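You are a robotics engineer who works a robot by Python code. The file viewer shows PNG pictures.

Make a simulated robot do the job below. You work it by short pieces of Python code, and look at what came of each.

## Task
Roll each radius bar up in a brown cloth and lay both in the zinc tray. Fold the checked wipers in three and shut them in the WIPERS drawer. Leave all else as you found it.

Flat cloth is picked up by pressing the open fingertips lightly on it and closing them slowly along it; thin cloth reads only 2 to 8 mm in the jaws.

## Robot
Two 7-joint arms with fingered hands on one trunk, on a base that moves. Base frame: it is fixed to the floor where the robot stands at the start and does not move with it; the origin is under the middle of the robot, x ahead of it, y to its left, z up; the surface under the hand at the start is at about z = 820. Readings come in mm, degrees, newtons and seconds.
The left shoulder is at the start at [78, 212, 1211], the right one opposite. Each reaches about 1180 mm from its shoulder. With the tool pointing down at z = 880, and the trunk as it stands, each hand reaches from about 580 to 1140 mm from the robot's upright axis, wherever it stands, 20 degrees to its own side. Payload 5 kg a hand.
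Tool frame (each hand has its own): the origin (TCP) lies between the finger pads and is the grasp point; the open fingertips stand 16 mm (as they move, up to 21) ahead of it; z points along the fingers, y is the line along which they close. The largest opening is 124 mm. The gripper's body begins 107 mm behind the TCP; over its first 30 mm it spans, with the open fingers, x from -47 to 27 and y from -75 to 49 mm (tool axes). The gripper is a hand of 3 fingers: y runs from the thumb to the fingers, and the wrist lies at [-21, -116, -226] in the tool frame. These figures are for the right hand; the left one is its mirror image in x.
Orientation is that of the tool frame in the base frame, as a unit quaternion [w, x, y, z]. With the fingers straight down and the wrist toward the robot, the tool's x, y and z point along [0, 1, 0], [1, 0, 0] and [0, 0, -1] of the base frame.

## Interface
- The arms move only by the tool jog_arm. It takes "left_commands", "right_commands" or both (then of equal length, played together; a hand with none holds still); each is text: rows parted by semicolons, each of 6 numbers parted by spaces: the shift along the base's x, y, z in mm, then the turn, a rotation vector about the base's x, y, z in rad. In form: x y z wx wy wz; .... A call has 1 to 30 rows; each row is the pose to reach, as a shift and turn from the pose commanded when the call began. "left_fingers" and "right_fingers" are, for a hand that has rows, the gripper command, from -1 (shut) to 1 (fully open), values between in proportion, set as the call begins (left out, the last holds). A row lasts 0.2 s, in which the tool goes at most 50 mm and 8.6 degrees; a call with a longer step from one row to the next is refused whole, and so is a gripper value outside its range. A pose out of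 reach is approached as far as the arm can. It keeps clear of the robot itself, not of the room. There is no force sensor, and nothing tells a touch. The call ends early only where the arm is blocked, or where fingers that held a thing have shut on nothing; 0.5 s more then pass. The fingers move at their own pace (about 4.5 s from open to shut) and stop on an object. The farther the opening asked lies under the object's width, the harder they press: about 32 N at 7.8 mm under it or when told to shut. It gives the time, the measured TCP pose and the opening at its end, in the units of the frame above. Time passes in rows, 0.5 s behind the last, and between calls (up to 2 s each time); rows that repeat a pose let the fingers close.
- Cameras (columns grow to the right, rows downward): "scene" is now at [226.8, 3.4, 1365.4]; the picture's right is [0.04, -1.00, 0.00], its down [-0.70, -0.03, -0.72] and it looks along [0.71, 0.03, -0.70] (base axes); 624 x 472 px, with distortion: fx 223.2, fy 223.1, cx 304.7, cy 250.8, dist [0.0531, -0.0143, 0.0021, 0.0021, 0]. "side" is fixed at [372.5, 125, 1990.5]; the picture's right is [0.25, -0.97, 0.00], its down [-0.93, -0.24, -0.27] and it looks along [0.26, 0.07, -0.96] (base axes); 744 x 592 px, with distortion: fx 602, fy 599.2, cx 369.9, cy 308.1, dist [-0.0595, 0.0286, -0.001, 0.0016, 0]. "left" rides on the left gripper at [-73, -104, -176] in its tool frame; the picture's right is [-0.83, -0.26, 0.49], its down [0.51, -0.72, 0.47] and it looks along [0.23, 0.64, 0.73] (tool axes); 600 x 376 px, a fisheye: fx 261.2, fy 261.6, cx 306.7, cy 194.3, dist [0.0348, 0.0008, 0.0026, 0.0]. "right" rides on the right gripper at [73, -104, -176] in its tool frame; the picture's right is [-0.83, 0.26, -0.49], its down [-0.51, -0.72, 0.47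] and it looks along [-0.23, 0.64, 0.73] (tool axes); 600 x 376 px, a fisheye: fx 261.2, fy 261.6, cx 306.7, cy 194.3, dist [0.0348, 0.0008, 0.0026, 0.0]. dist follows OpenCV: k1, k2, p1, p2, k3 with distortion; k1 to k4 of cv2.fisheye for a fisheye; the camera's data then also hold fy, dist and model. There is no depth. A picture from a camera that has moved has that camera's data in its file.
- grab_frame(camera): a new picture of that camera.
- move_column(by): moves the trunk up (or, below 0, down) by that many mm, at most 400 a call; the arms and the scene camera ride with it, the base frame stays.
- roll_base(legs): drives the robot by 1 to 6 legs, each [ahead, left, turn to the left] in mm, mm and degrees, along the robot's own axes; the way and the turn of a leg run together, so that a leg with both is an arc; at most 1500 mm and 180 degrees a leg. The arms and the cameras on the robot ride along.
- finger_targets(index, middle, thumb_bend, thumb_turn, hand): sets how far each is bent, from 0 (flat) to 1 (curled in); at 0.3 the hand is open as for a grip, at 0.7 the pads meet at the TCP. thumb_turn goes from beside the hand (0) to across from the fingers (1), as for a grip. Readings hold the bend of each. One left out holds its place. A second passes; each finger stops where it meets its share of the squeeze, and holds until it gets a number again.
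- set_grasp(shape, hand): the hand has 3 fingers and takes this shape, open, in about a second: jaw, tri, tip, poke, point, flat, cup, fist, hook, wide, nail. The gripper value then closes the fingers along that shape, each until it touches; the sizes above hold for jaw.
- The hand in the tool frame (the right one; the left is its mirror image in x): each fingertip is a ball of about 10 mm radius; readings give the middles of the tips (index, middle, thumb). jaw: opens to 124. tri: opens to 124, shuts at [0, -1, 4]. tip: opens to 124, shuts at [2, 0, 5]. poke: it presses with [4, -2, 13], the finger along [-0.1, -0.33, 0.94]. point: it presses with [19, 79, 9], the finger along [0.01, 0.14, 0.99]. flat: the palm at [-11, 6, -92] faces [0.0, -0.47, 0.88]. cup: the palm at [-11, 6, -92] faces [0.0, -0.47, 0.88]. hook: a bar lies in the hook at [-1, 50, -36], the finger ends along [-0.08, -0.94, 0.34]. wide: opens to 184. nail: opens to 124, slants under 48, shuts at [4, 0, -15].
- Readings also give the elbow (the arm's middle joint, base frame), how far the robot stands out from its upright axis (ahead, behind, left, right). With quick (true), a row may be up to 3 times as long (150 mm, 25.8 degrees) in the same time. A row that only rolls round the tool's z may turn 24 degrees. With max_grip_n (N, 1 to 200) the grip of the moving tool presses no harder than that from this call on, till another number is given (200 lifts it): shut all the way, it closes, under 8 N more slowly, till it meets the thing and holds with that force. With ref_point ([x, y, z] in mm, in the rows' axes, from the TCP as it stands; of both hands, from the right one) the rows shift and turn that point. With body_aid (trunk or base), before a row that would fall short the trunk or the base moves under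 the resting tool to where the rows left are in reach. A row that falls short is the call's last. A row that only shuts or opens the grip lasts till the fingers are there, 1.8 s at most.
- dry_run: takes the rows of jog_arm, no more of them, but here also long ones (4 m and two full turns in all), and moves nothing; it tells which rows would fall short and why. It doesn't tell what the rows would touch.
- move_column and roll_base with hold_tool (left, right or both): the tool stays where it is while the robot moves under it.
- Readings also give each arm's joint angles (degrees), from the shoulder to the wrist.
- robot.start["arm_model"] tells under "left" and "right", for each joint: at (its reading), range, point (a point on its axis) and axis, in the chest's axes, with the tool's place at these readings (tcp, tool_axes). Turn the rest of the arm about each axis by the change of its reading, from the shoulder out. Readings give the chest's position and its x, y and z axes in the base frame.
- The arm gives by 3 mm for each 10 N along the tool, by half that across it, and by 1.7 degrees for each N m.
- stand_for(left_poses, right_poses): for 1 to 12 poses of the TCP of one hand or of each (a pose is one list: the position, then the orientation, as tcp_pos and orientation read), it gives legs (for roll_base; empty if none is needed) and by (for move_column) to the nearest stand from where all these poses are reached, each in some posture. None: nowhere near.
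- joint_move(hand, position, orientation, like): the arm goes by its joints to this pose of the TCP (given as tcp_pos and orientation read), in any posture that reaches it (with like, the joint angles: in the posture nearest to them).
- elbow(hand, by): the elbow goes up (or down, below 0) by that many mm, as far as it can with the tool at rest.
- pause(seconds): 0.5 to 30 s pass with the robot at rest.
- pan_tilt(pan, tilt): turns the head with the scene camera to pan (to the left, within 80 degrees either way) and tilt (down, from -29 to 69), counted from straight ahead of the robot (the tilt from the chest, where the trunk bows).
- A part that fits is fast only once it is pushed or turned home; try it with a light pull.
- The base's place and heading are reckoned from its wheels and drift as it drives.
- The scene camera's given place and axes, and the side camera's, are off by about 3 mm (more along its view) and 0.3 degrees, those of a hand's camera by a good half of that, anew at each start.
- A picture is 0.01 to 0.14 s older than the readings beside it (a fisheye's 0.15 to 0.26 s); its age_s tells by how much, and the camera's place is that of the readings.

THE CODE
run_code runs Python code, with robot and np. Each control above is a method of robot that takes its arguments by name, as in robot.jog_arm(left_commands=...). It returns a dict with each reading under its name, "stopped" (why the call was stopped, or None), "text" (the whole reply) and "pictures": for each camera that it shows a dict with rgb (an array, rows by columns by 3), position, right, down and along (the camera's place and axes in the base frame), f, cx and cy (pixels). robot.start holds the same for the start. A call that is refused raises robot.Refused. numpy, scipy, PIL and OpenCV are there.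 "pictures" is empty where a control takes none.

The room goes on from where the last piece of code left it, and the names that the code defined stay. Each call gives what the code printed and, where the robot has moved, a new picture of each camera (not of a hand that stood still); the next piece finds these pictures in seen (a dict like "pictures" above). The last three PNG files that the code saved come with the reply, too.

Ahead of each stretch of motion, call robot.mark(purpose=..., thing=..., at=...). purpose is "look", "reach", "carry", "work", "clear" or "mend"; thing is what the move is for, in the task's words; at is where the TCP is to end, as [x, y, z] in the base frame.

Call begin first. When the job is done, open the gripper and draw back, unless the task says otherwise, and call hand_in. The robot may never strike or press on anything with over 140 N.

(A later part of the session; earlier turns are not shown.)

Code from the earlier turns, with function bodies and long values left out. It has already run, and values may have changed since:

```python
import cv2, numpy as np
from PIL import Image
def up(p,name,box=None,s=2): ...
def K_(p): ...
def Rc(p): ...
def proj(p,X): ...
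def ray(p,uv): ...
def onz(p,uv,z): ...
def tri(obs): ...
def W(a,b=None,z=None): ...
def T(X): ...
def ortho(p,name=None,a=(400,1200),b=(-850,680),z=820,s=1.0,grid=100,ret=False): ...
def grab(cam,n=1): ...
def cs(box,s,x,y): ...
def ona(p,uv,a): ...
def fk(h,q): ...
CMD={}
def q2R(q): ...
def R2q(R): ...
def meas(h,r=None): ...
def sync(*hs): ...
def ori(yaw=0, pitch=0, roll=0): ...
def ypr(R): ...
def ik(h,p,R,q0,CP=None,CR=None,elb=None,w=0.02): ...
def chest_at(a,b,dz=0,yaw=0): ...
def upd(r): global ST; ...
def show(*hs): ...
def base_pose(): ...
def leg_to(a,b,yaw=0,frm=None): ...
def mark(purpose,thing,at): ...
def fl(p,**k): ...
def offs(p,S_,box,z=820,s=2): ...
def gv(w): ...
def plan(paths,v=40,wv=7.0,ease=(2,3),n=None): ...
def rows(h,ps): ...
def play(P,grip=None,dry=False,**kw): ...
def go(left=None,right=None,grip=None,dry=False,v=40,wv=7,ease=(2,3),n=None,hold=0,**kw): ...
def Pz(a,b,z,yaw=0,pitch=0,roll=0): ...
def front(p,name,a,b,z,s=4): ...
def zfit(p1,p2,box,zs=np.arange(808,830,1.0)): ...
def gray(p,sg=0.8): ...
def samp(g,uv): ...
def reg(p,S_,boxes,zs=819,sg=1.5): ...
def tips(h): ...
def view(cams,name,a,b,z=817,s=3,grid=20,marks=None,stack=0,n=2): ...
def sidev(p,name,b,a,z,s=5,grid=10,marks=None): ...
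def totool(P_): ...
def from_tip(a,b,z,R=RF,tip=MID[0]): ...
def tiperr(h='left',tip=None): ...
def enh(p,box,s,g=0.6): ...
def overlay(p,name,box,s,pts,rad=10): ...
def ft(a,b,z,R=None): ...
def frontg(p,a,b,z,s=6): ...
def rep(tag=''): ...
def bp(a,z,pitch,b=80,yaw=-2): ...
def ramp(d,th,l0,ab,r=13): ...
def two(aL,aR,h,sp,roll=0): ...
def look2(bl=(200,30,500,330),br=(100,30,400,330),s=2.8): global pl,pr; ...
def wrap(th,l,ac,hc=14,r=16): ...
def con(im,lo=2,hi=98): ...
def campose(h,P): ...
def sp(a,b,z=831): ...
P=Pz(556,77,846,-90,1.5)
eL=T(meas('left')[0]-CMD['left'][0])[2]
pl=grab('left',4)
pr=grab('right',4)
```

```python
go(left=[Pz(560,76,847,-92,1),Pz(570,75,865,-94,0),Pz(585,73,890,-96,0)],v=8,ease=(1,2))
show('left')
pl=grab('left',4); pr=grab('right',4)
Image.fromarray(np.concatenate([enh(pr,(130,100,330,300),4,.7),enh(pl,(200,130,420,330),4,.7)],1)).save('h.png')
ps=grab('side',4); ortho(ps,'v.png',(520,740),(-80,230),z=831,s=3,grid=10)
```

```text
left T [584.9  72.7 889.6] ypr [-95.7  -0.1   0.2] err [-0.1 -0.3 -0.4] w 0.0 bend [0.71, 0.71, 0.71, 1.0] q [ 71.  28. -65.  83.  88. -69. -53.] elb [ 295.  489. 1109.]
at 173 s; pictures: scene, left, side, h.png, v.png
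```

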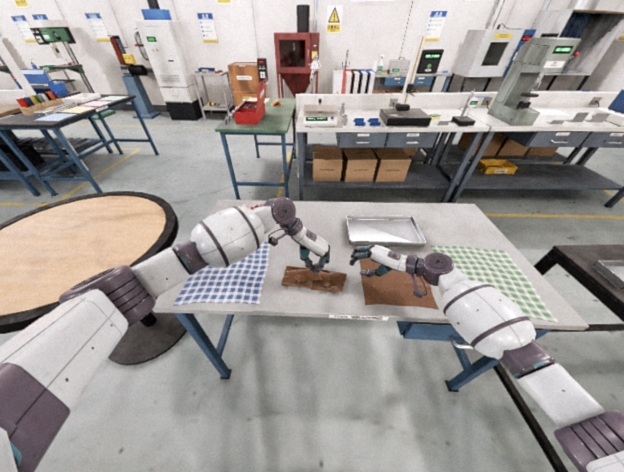

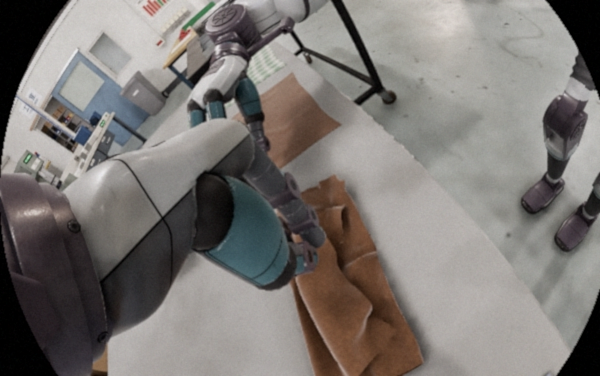

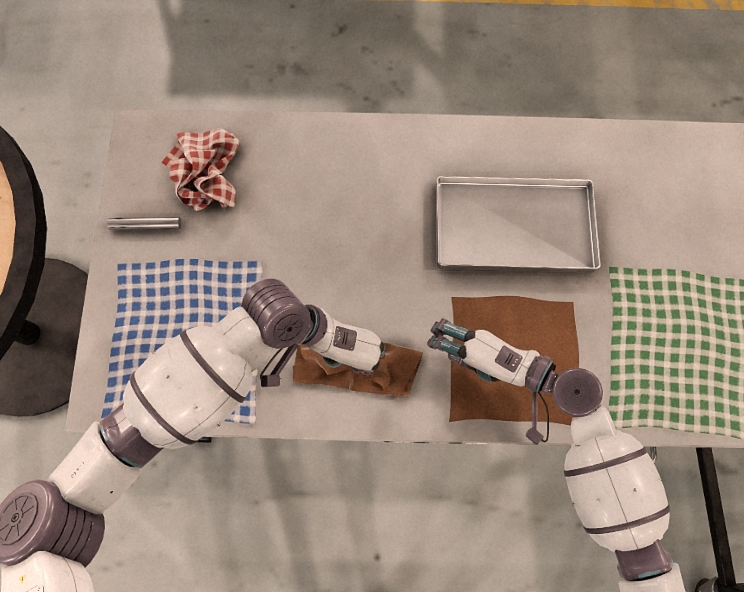

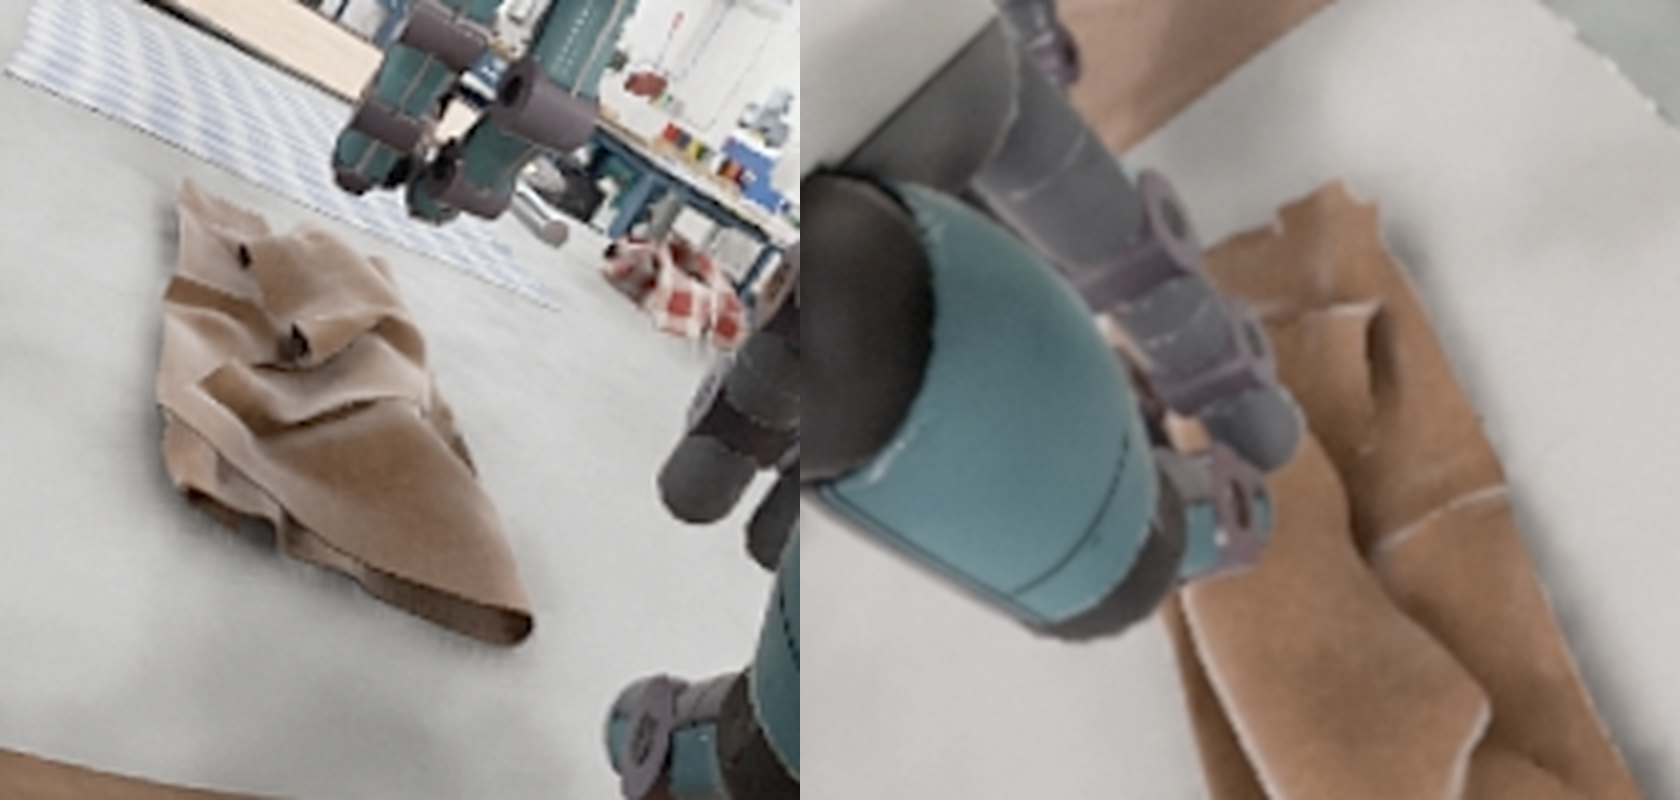

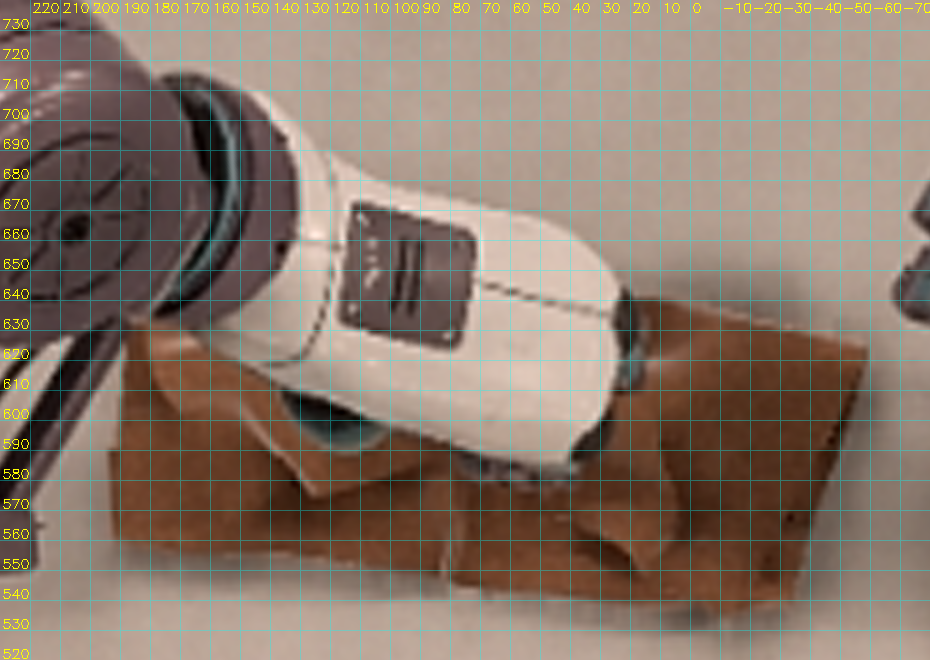

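```python
mark('mend','radius bar in brown cloth',W(610,73,835))
go(left=[Pz(566,79,864,-97,0,-5),Pz(562,79,838,-97,0,-8)],v=12,ease=(1,2))
print(T(tips('left'))); show('left')
pl=grab('left',4); pr=grab('right',4)
Image.fromarray(np.concatenate([enh(pr,(130,100,330,300),4,.7),enh(pl,(200,130,420,330),4,.7)],1)).save('h.png')
```

```text
[[550.6  76.1 834.7]
 [576.7  73.4 831.6]
 [564.6  84.9 836.1]]
left T [561.8  78.7 838.2] ypr [-96.9   0.   -8. ] err [-0.2 -0.3  0.2] w 0.0 bend [0.71, 0.71, 0.7, 1.0] q [ 69.  26. -66.  77.  92. -72. -56.] elb [ 291.  474. 1092.]
at 175 s; pictures: scene, left, side, h.png
```

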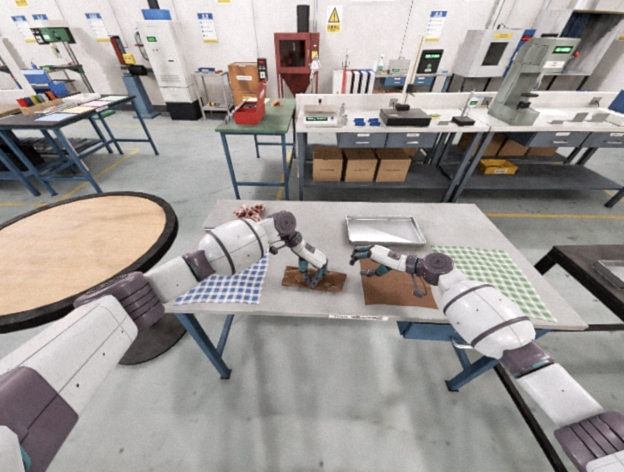

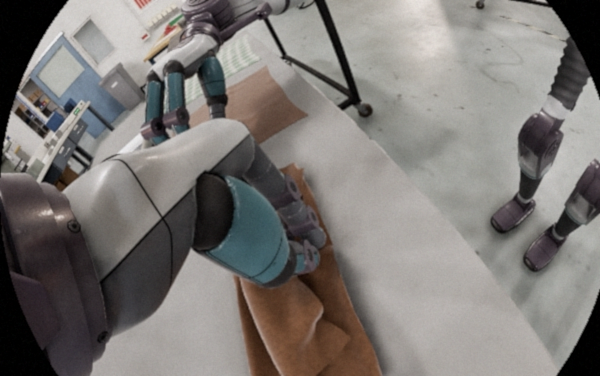

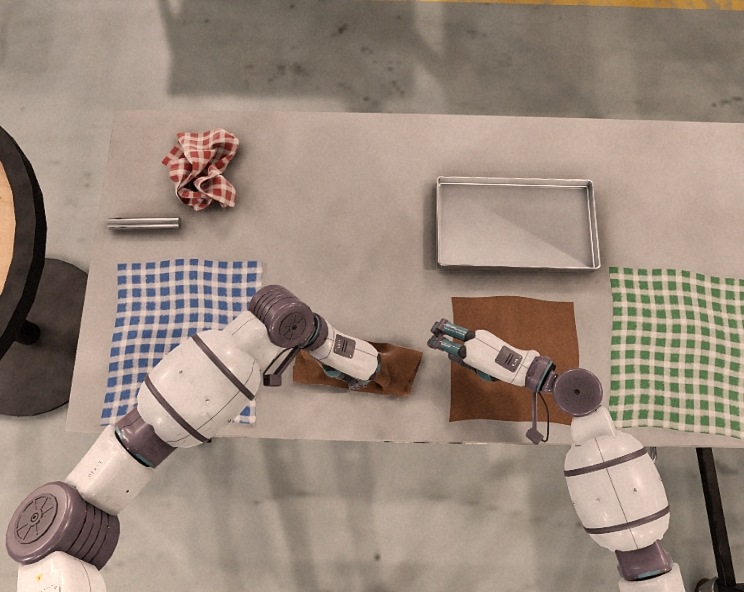

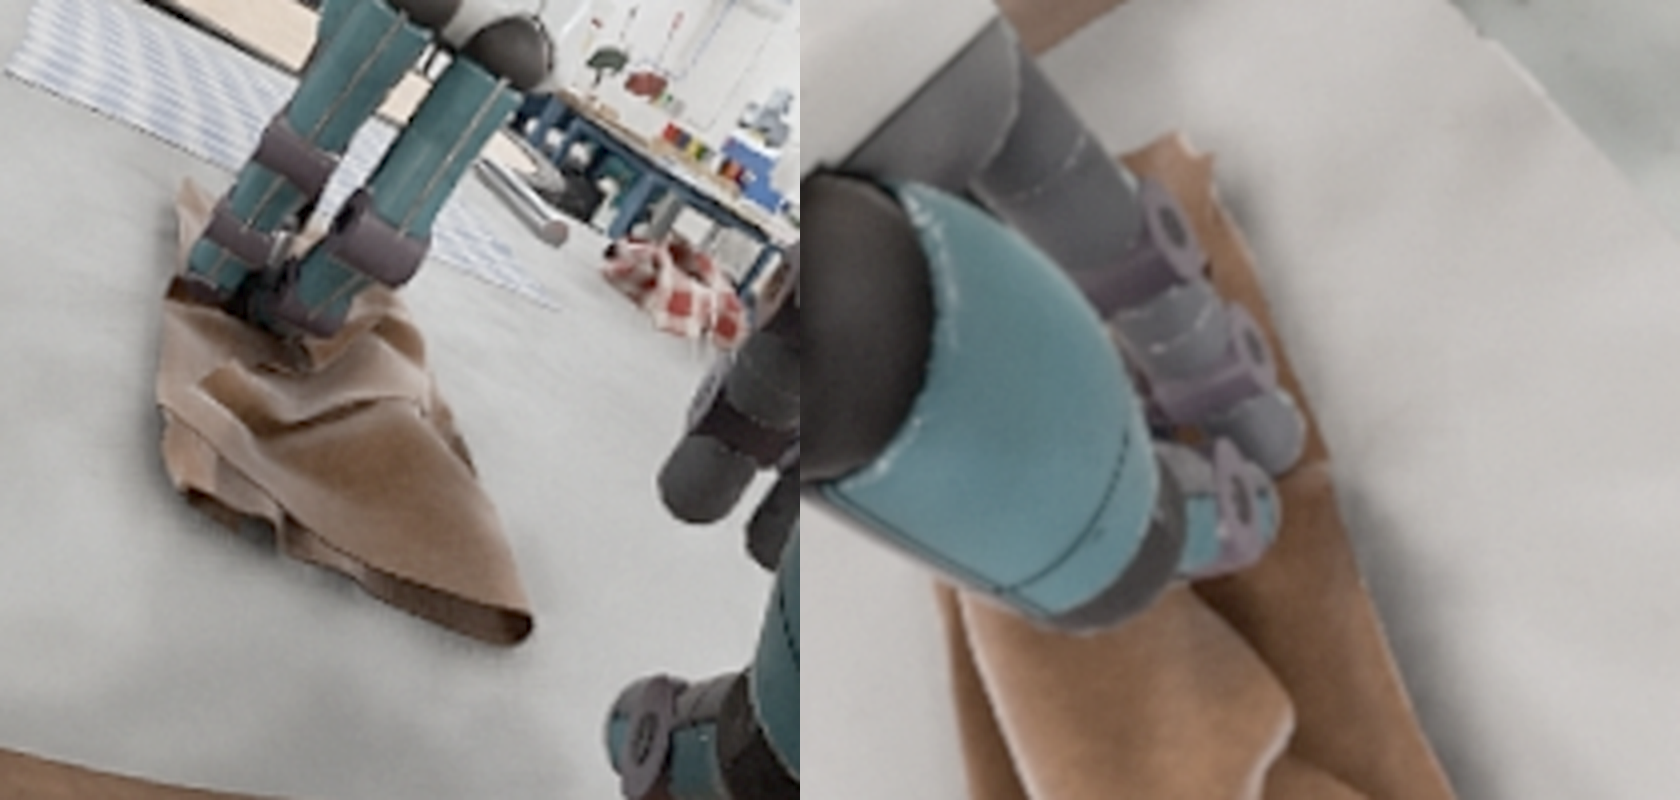

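```python
go(left=[Pz(602,74,837,-97,0,-8)],v=7,ease=(1,3))
print(T(tips('left'))); show('left')
pl=grab('left',4); pr=grab('right',4)
Image.fromarray(np.concatenate([enh(pr,(130,100,330,300),4,.7),enh(pl,(200,130,420,330),4,.7)],1)).save('h.png')
ps=grab('side',4); ortho(ps,'v.png',(520,740),(-80,230),z=831,s=3,grid=10)
```

```text
[[591.3  73.9 834.9]
 [618.1  70.2 831. ]
 [604.8  77.8 834.4]]
left T [601.2  73.8 837.1] ypr [-96.9   0.   -8. ] err [-0.8 -0.2  0.1] w 0.0 bend [0.71, 0.72, 0.7, 1.0] q [ 71.  22. -65.  68.  93. -74. -60.] elb [ 310.  441. 1099.]
at 178 s; pictures: scene, left, side, h.png, v.png
```

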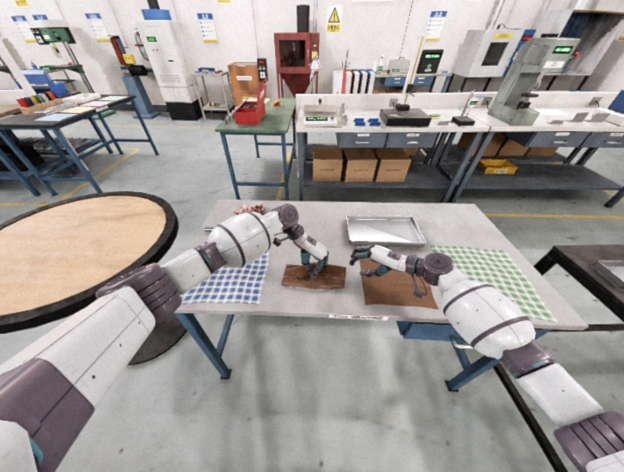

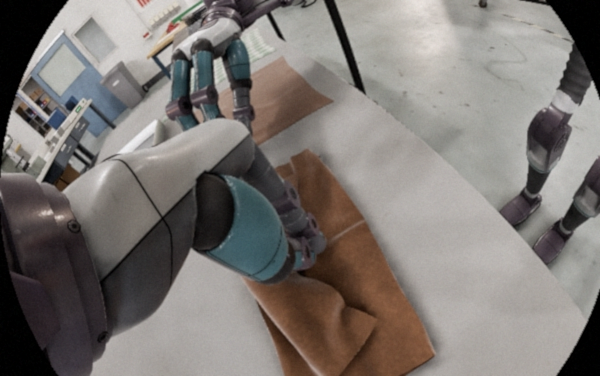

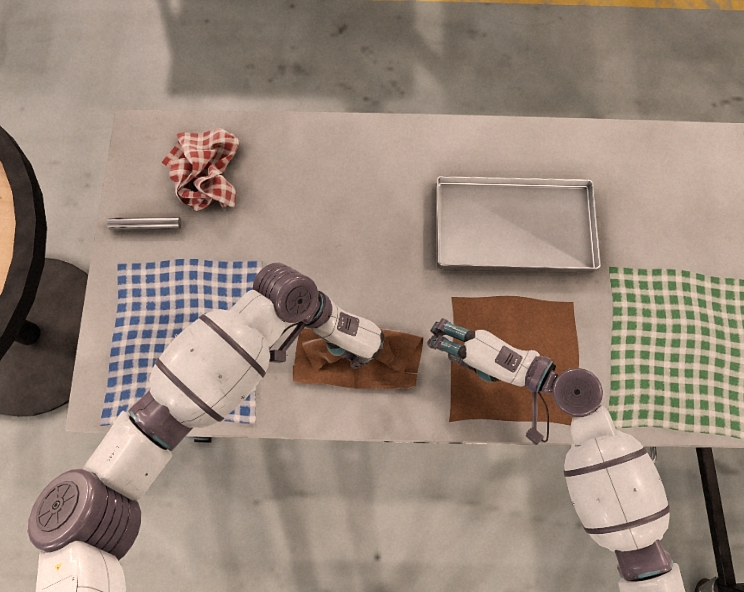

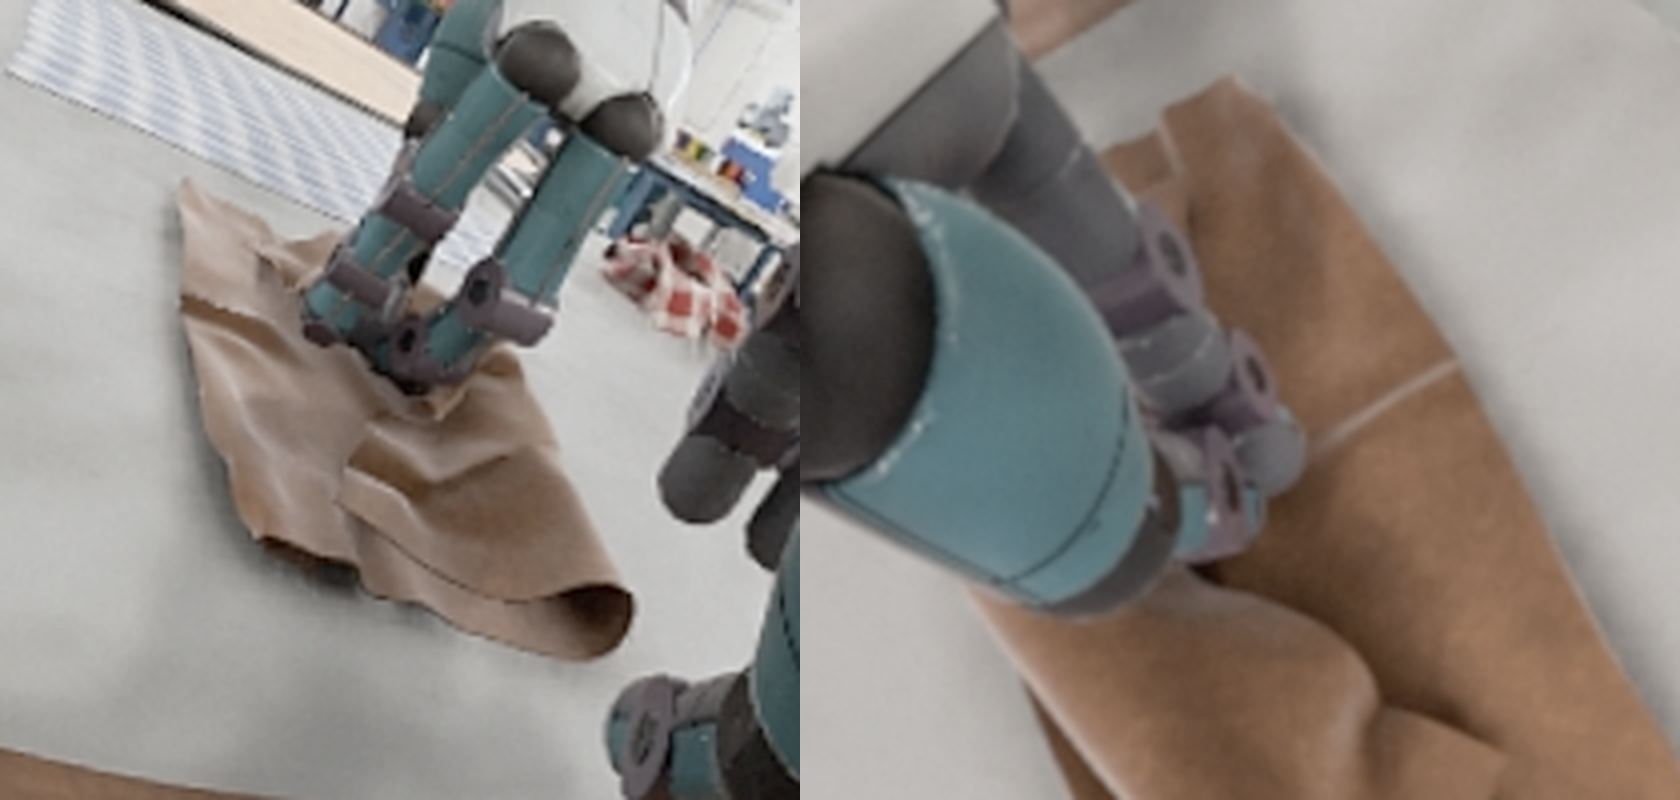

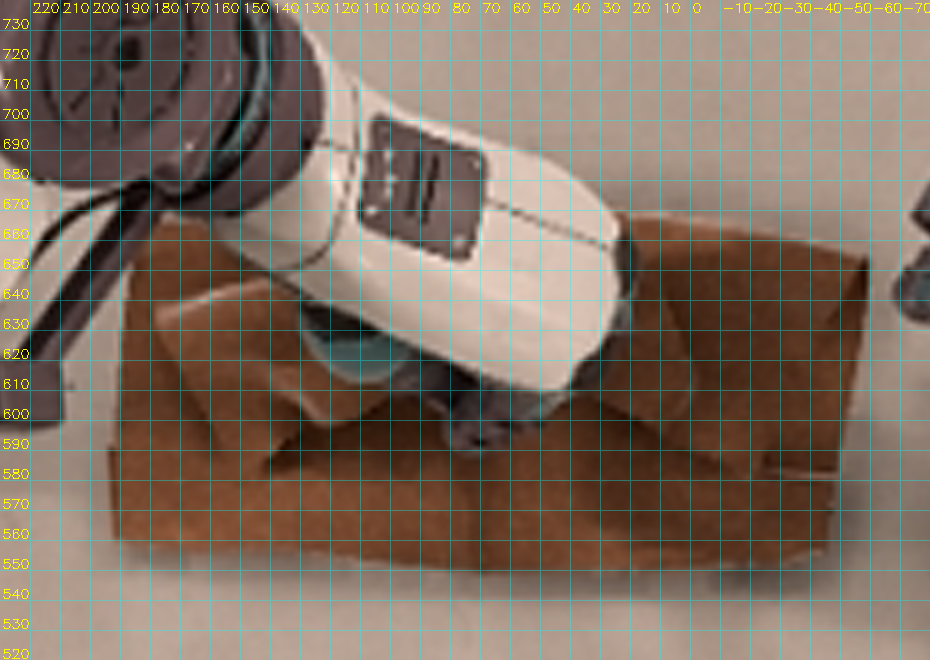

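```python
go(left=[Pz(597,76,862,-97,0,-4),Pz(590,130,895,-92,8,0),Pz(600,235,890,-80,15,0)],grip={'left':35},v=30,ease=(1,3))
show('left')
pl=grab('left',5); pr=grab('right',5); pc=grab('scene',5)
Image.fromarray(np.concatenate([enh(pr,(140,110,320,300),5,.7),enh(pl,(270,90,450,280),5,.7)],1)).save('h.png')
ps=grab('side',5); ortho(ps,'v.png',(520,720),(-80,230),z=831,s=4,grid=10)
Image.fromarray(enh(pc,(270,245,355,300),12,.7)).save('c.png')
```

```text
left T [599.7 234.7 890. ] ypr [-80.   14.9  -0.1] err [-0.3 -0.3  0. ] w 35.5 bend [0.59, 0.59, 0.59, 1.0] q [ 59.  44. -52.  85. 103. -59. -62.] elb [ 194.  603. 1097.]
at 182 s; pictures: scene, left, side, h.png, v.png, c.png
```

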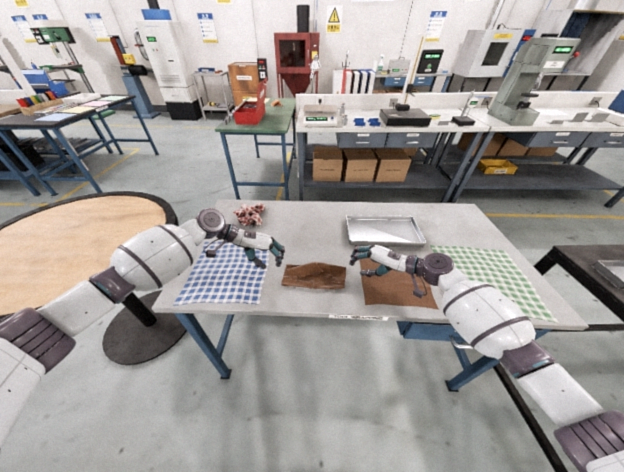

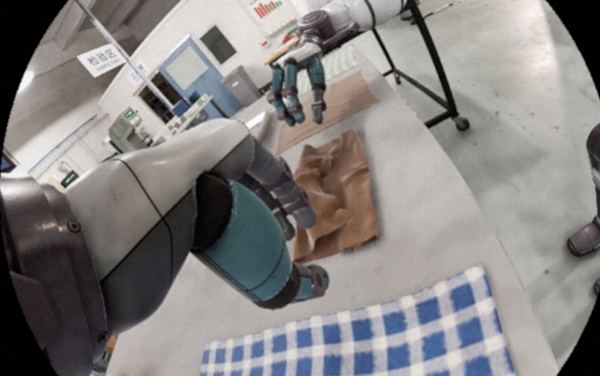

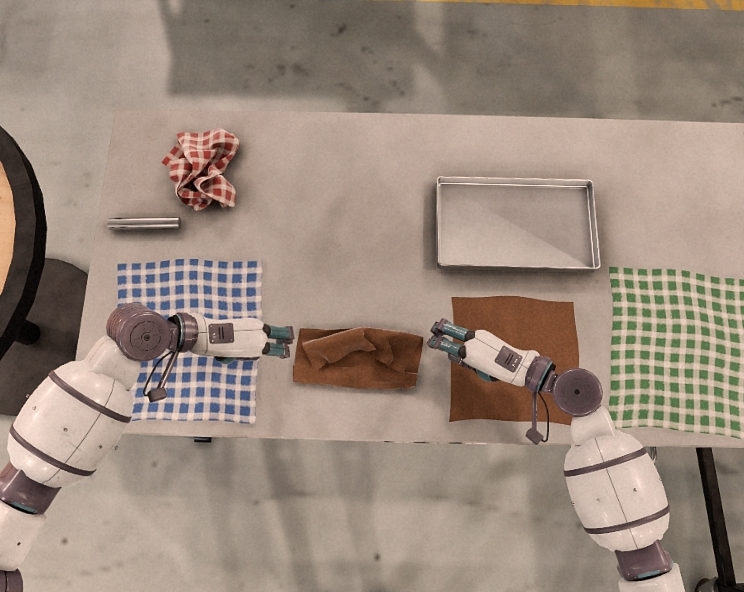

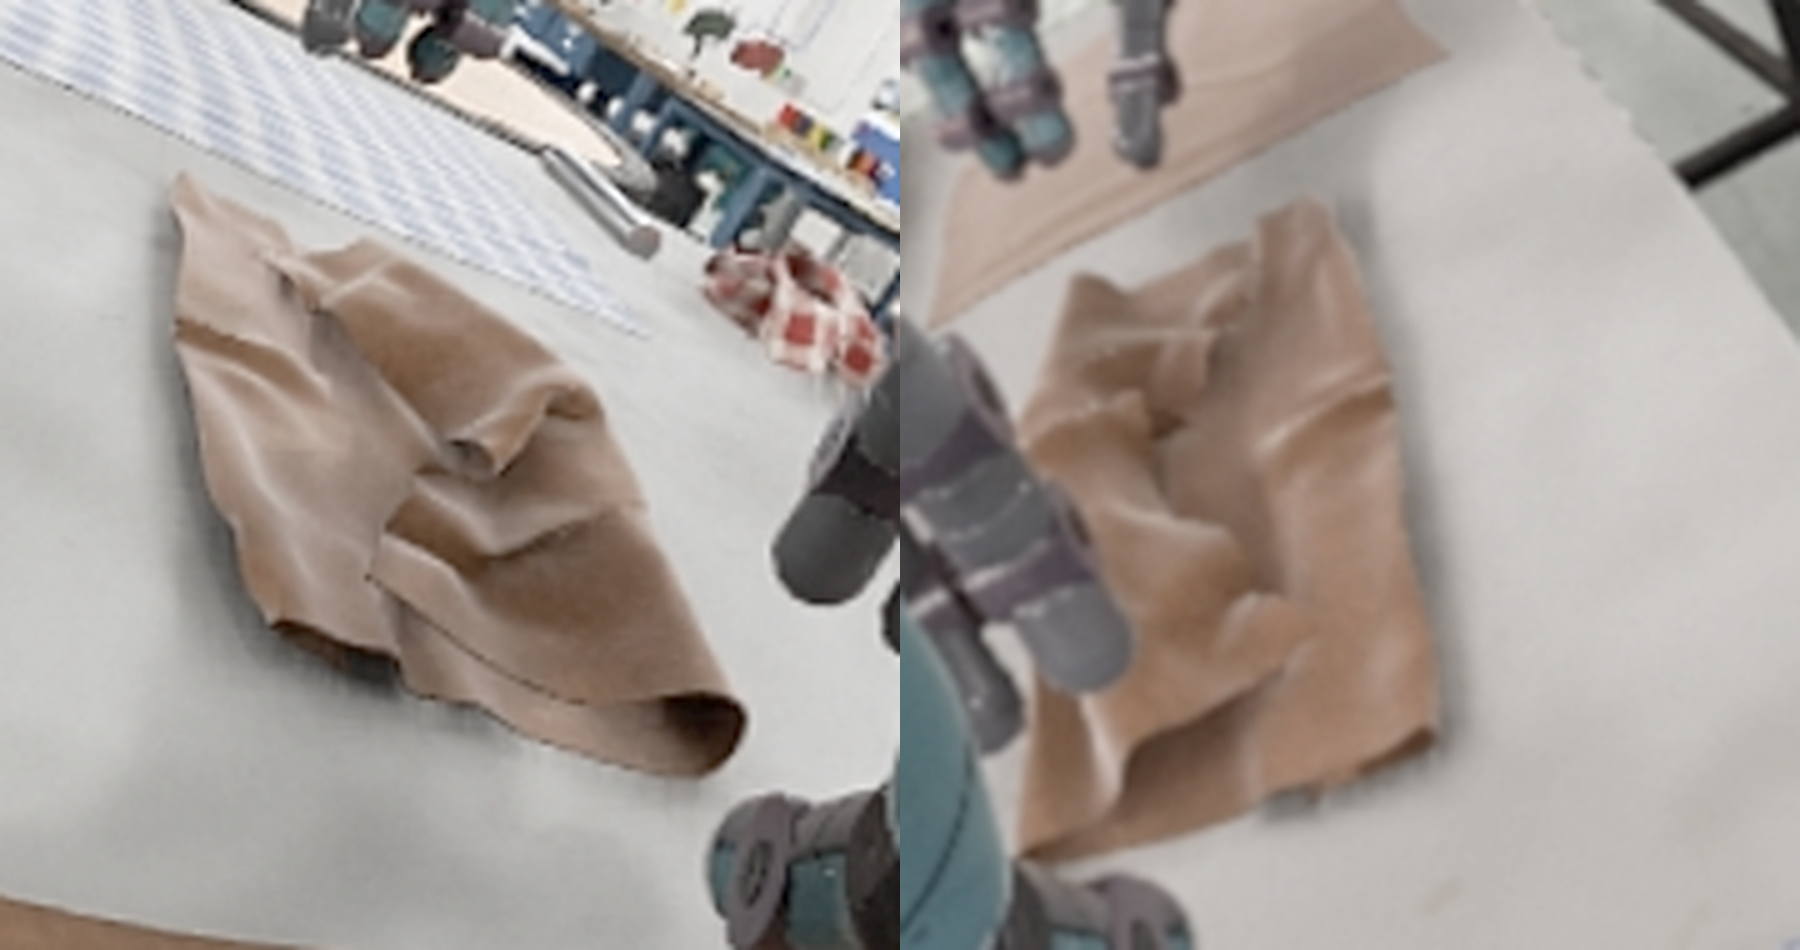

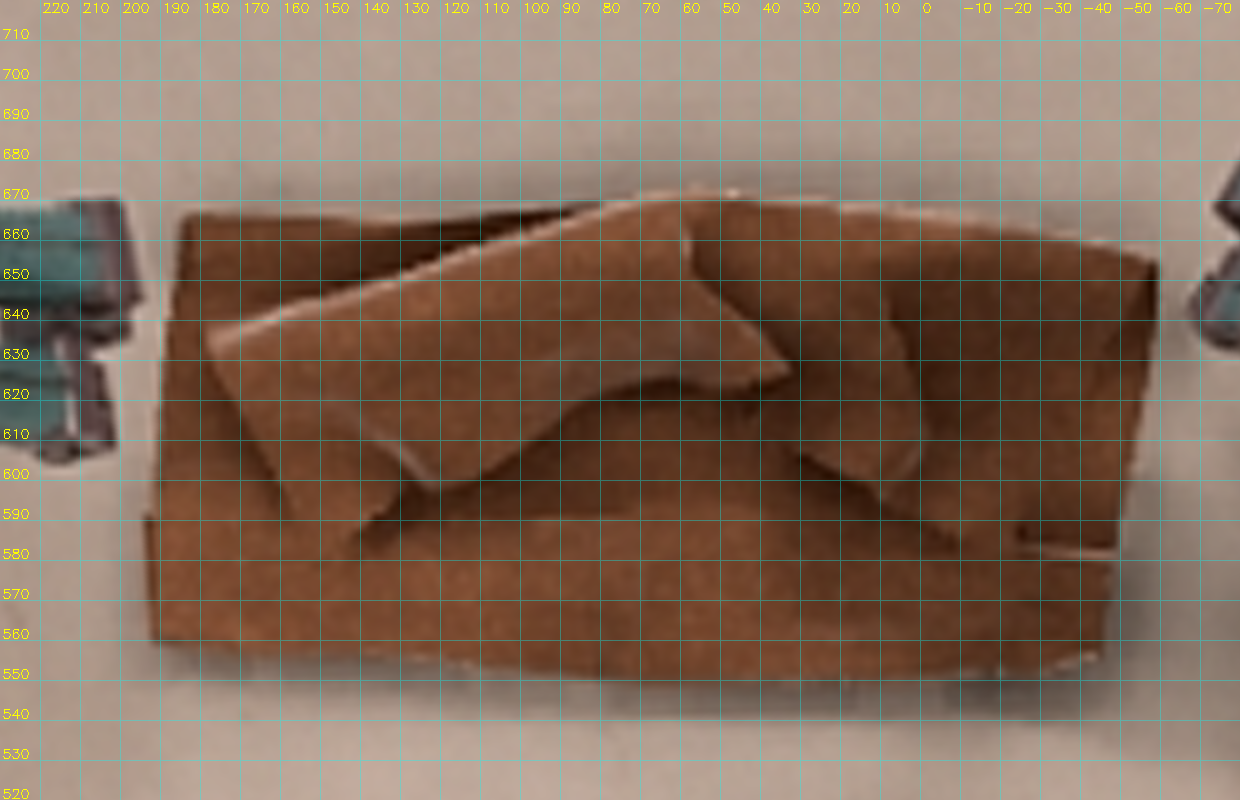

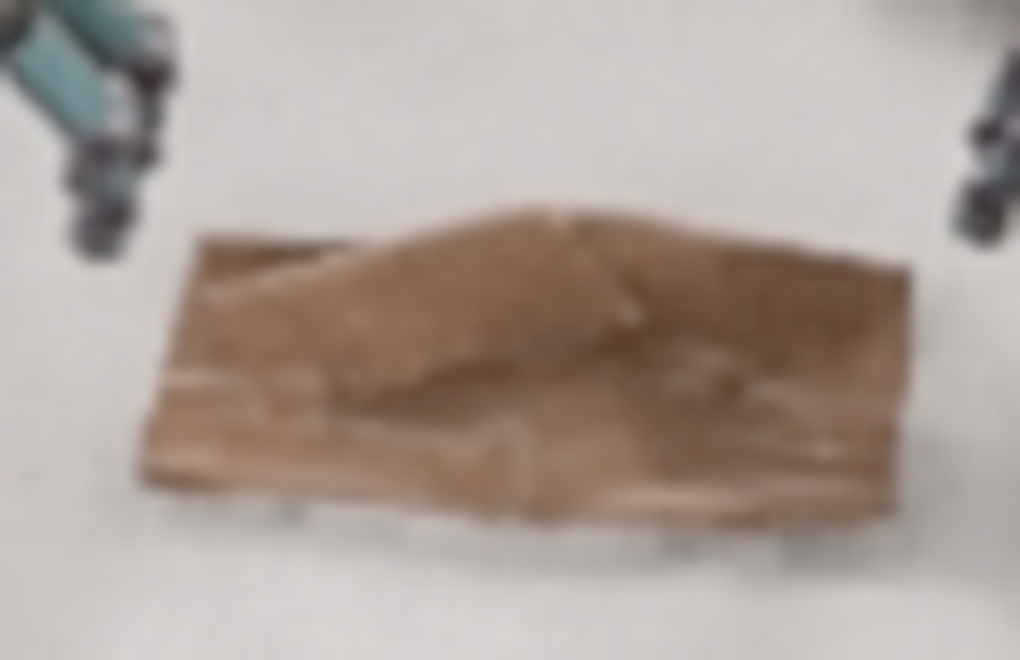

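```python
TH_=np.array([0,-28.6,3.6])
def bythumb(a,b,z,yaw,pitch=0,roll=0):
    R=ori(yaw,pitch,roll); return (W(a,b,z)-R@TH_,R)
PL=bythumb(581,184,845,-90,13); PR=bythumb(576,-43,850,90,13)
mark('reach','brown cloth (near corners)',PL[0])
go(left=[bythumb(590,215,872,-86,14),PL],right=[bythumb(585,-75,880,78,24),PR],grip={'right':35},v=22,wv=6)
show(); print(T(tips('left')),T(tips('right')))
pl=grab('left',4); pr=grab('right',4)
view([pl],'vl.png',(530,650),(100,230),z=819,s=6,grid=10)
view([pr],'vr.png',(530,650),(-80,50),z=824,s=6,grid=10)
```

```text
left T [580.8 156.9 854.7] ypr [-89.7  12.9  -0. ] err [-0.2 -0.1 -0.2] w 35.5 bend [0.59, 0.59, 0.59, 1.0] q [ 61.  37. -56.  83. 100. -62. -66.] elb [ 227.  555. 1078.]
right T [575.8 -15.  861.1] ypr [89.7 13.1  0. ] err [-0.2  0.9  1.2] w 35.8 bend [0.59, 0.59, 0.58, 1.0] q [ 57.  37. -49.  84.  97. -67. -65.] elb [ 210. -396. 1059.]
[[571.5 129.5 855.9]
 [596.7 129.5 856.8]
 [581.  183.8 845.6]] [[568.3  12.4 862.1]
 [591.4  12.6 862.6]
 [575.1 -41.5 852.4]]
at 185 s; pictures: scene, right, left, side, vl.png, vr.png
```

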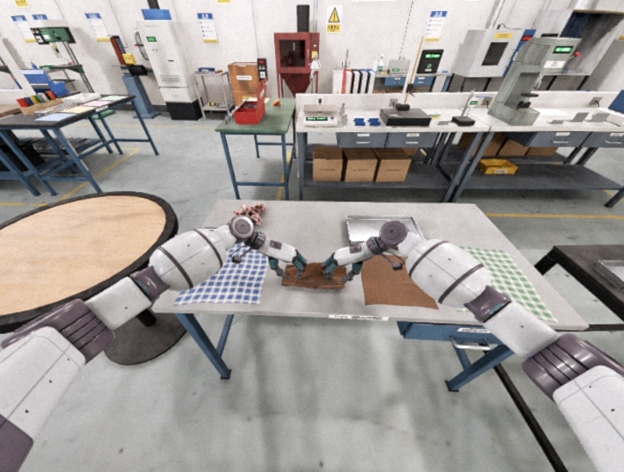

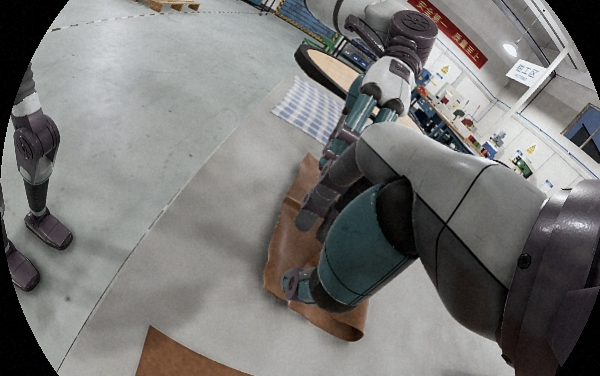

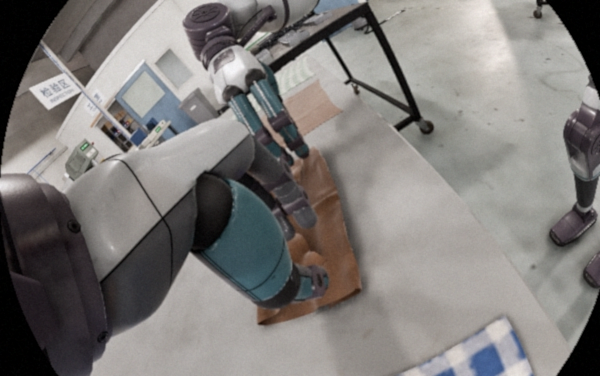

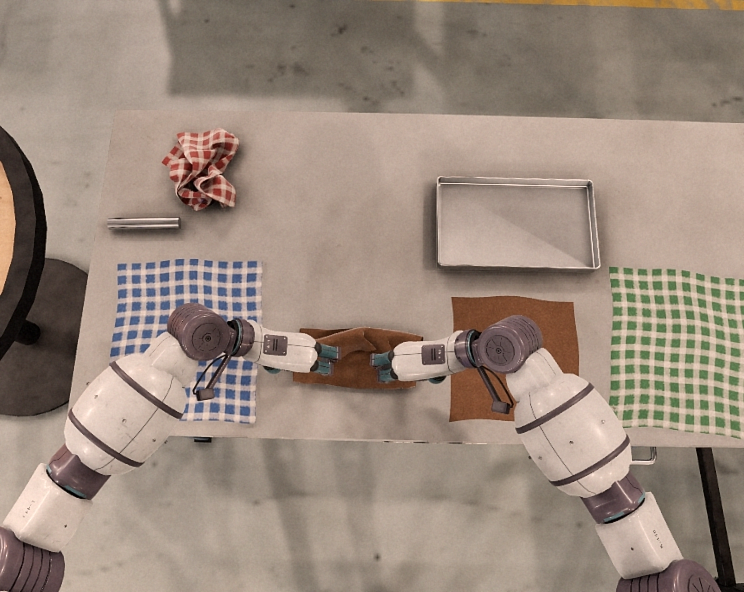

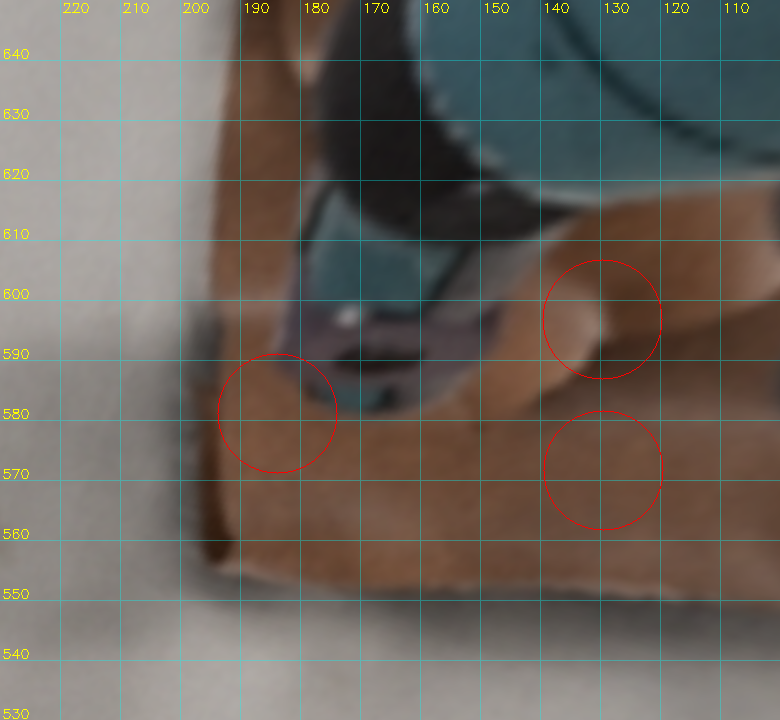

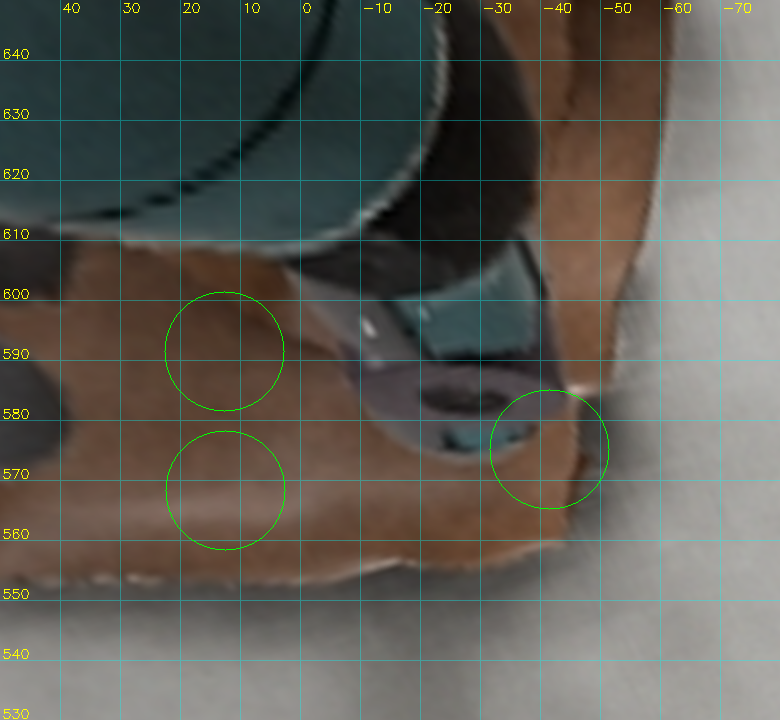

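```python
TH_=np.array([0,-31,3.6])
PL=bythumb(565,188.5,824.5,-95,2.0); PR=bythumb(568,-40,829.0,96,1.6)
go(left=[bythumb(568,188,835,-94,5),PL],right=[bythumb(570,-40.5,840,95,5),PR],grip={'left':40,'right':40},v=9,wv=4,ease=(1,1))
show(); print(T(tips('left')),T(tips('right')))
```

```text
left T [561.6 157.8 831.8] ypr [-94.9   1.6   0. ] err [-0.7  0.1  2.6] w 40.3 bend [0.57, 0.57, 0.57, 1.0] q [ 64.  36. -62.  85.  91. -66. -61.] elb [ 244.  546. 1090.]
right T [563.7  -8.4 836.7] ypr [95.6  1.4  0.1] err [-1.1  0.9  3.2] w 40.6 bend [0.57, 0.57, 0.57, 1.0] q [ 62.  35. -57.  84.  89. -71. -62.] elb [ 236. -382. 1074.]
[[549.9 129.3 827.4]
 [575.9 126.7 827.3]
 [565.3 187.9 827.5]] [[552.6  19.3 832.4]
 [576.4  22.7 831.9]
 [568.8 -39.1 833.2]]
at 186 s; pictures: scene, right, left, side
```

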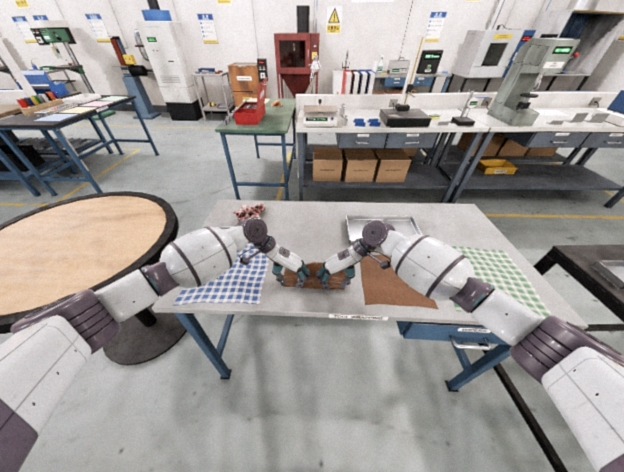

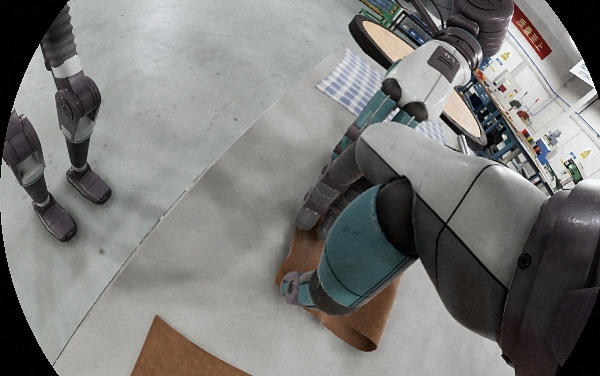

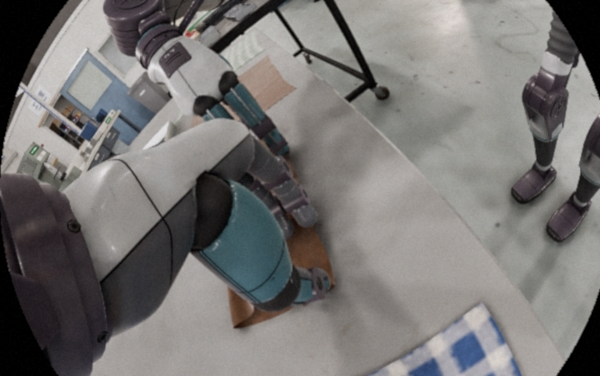

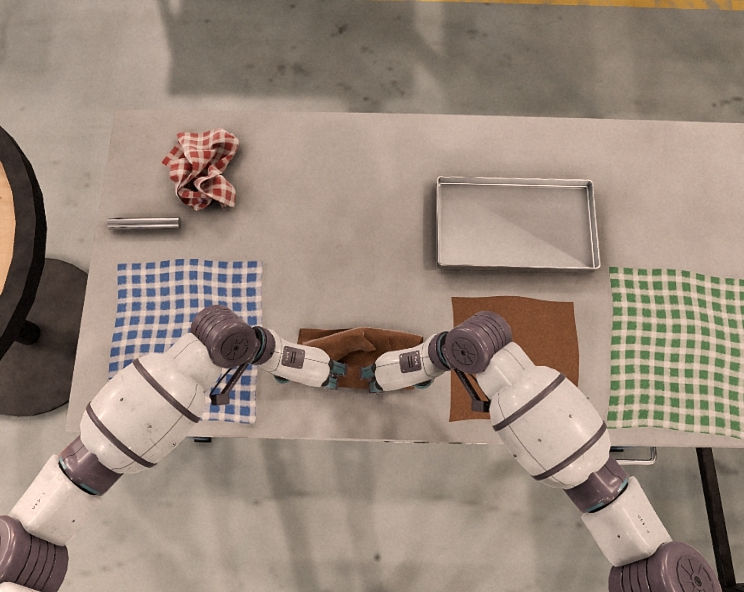

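```python
def shift(h,da=0,db=0,dz=0,P=None):
    p,R=P or CMD[h]; return (p+W(da,db,dz),R)
go(left=[shift('left',-1.3,-16,-0.5)],right=[shift('right',-1.6,16,-0.5)],grip={'left':0,'right':0},n=7,ease=(0,0),hold=1)
show(); print(T(tips('left')),T(tips('right')))
look2((220,130,420,350),(180,130,400,350),4)
```

```text
left T [560.9 142.3 832.4] ypr [-94.9   1.5   0.1] err [-0.1  0.5  3.7] w 0.0 bend [0.7, 0.71, 0.7, 1.0] q [ 65.  35. -63.  85.  90. -66. -60.] elb [ 248.  538. 1087.]
right T [562.    6.6 837.7] ypr [95.6  1.4  0. ] err [-1.2 -0.2  4.7] w 0.0 bend [0.69, 0.71, 0.7, 1.0] q [ 62.  34. -57.  85.  88. -70. -61.] elb [ 240. -375. 1071.]
[[551.3 138.1 827.6]
 [576.9 136.  826.6]
 [563.  155.9 826.8]] [[553.5  11.2 832. ]
 [577.9  12.6 831.7]
 [562.5  -6.7 831.9]]
at 188 s; pictures: scene, right, left, side, h.png
```

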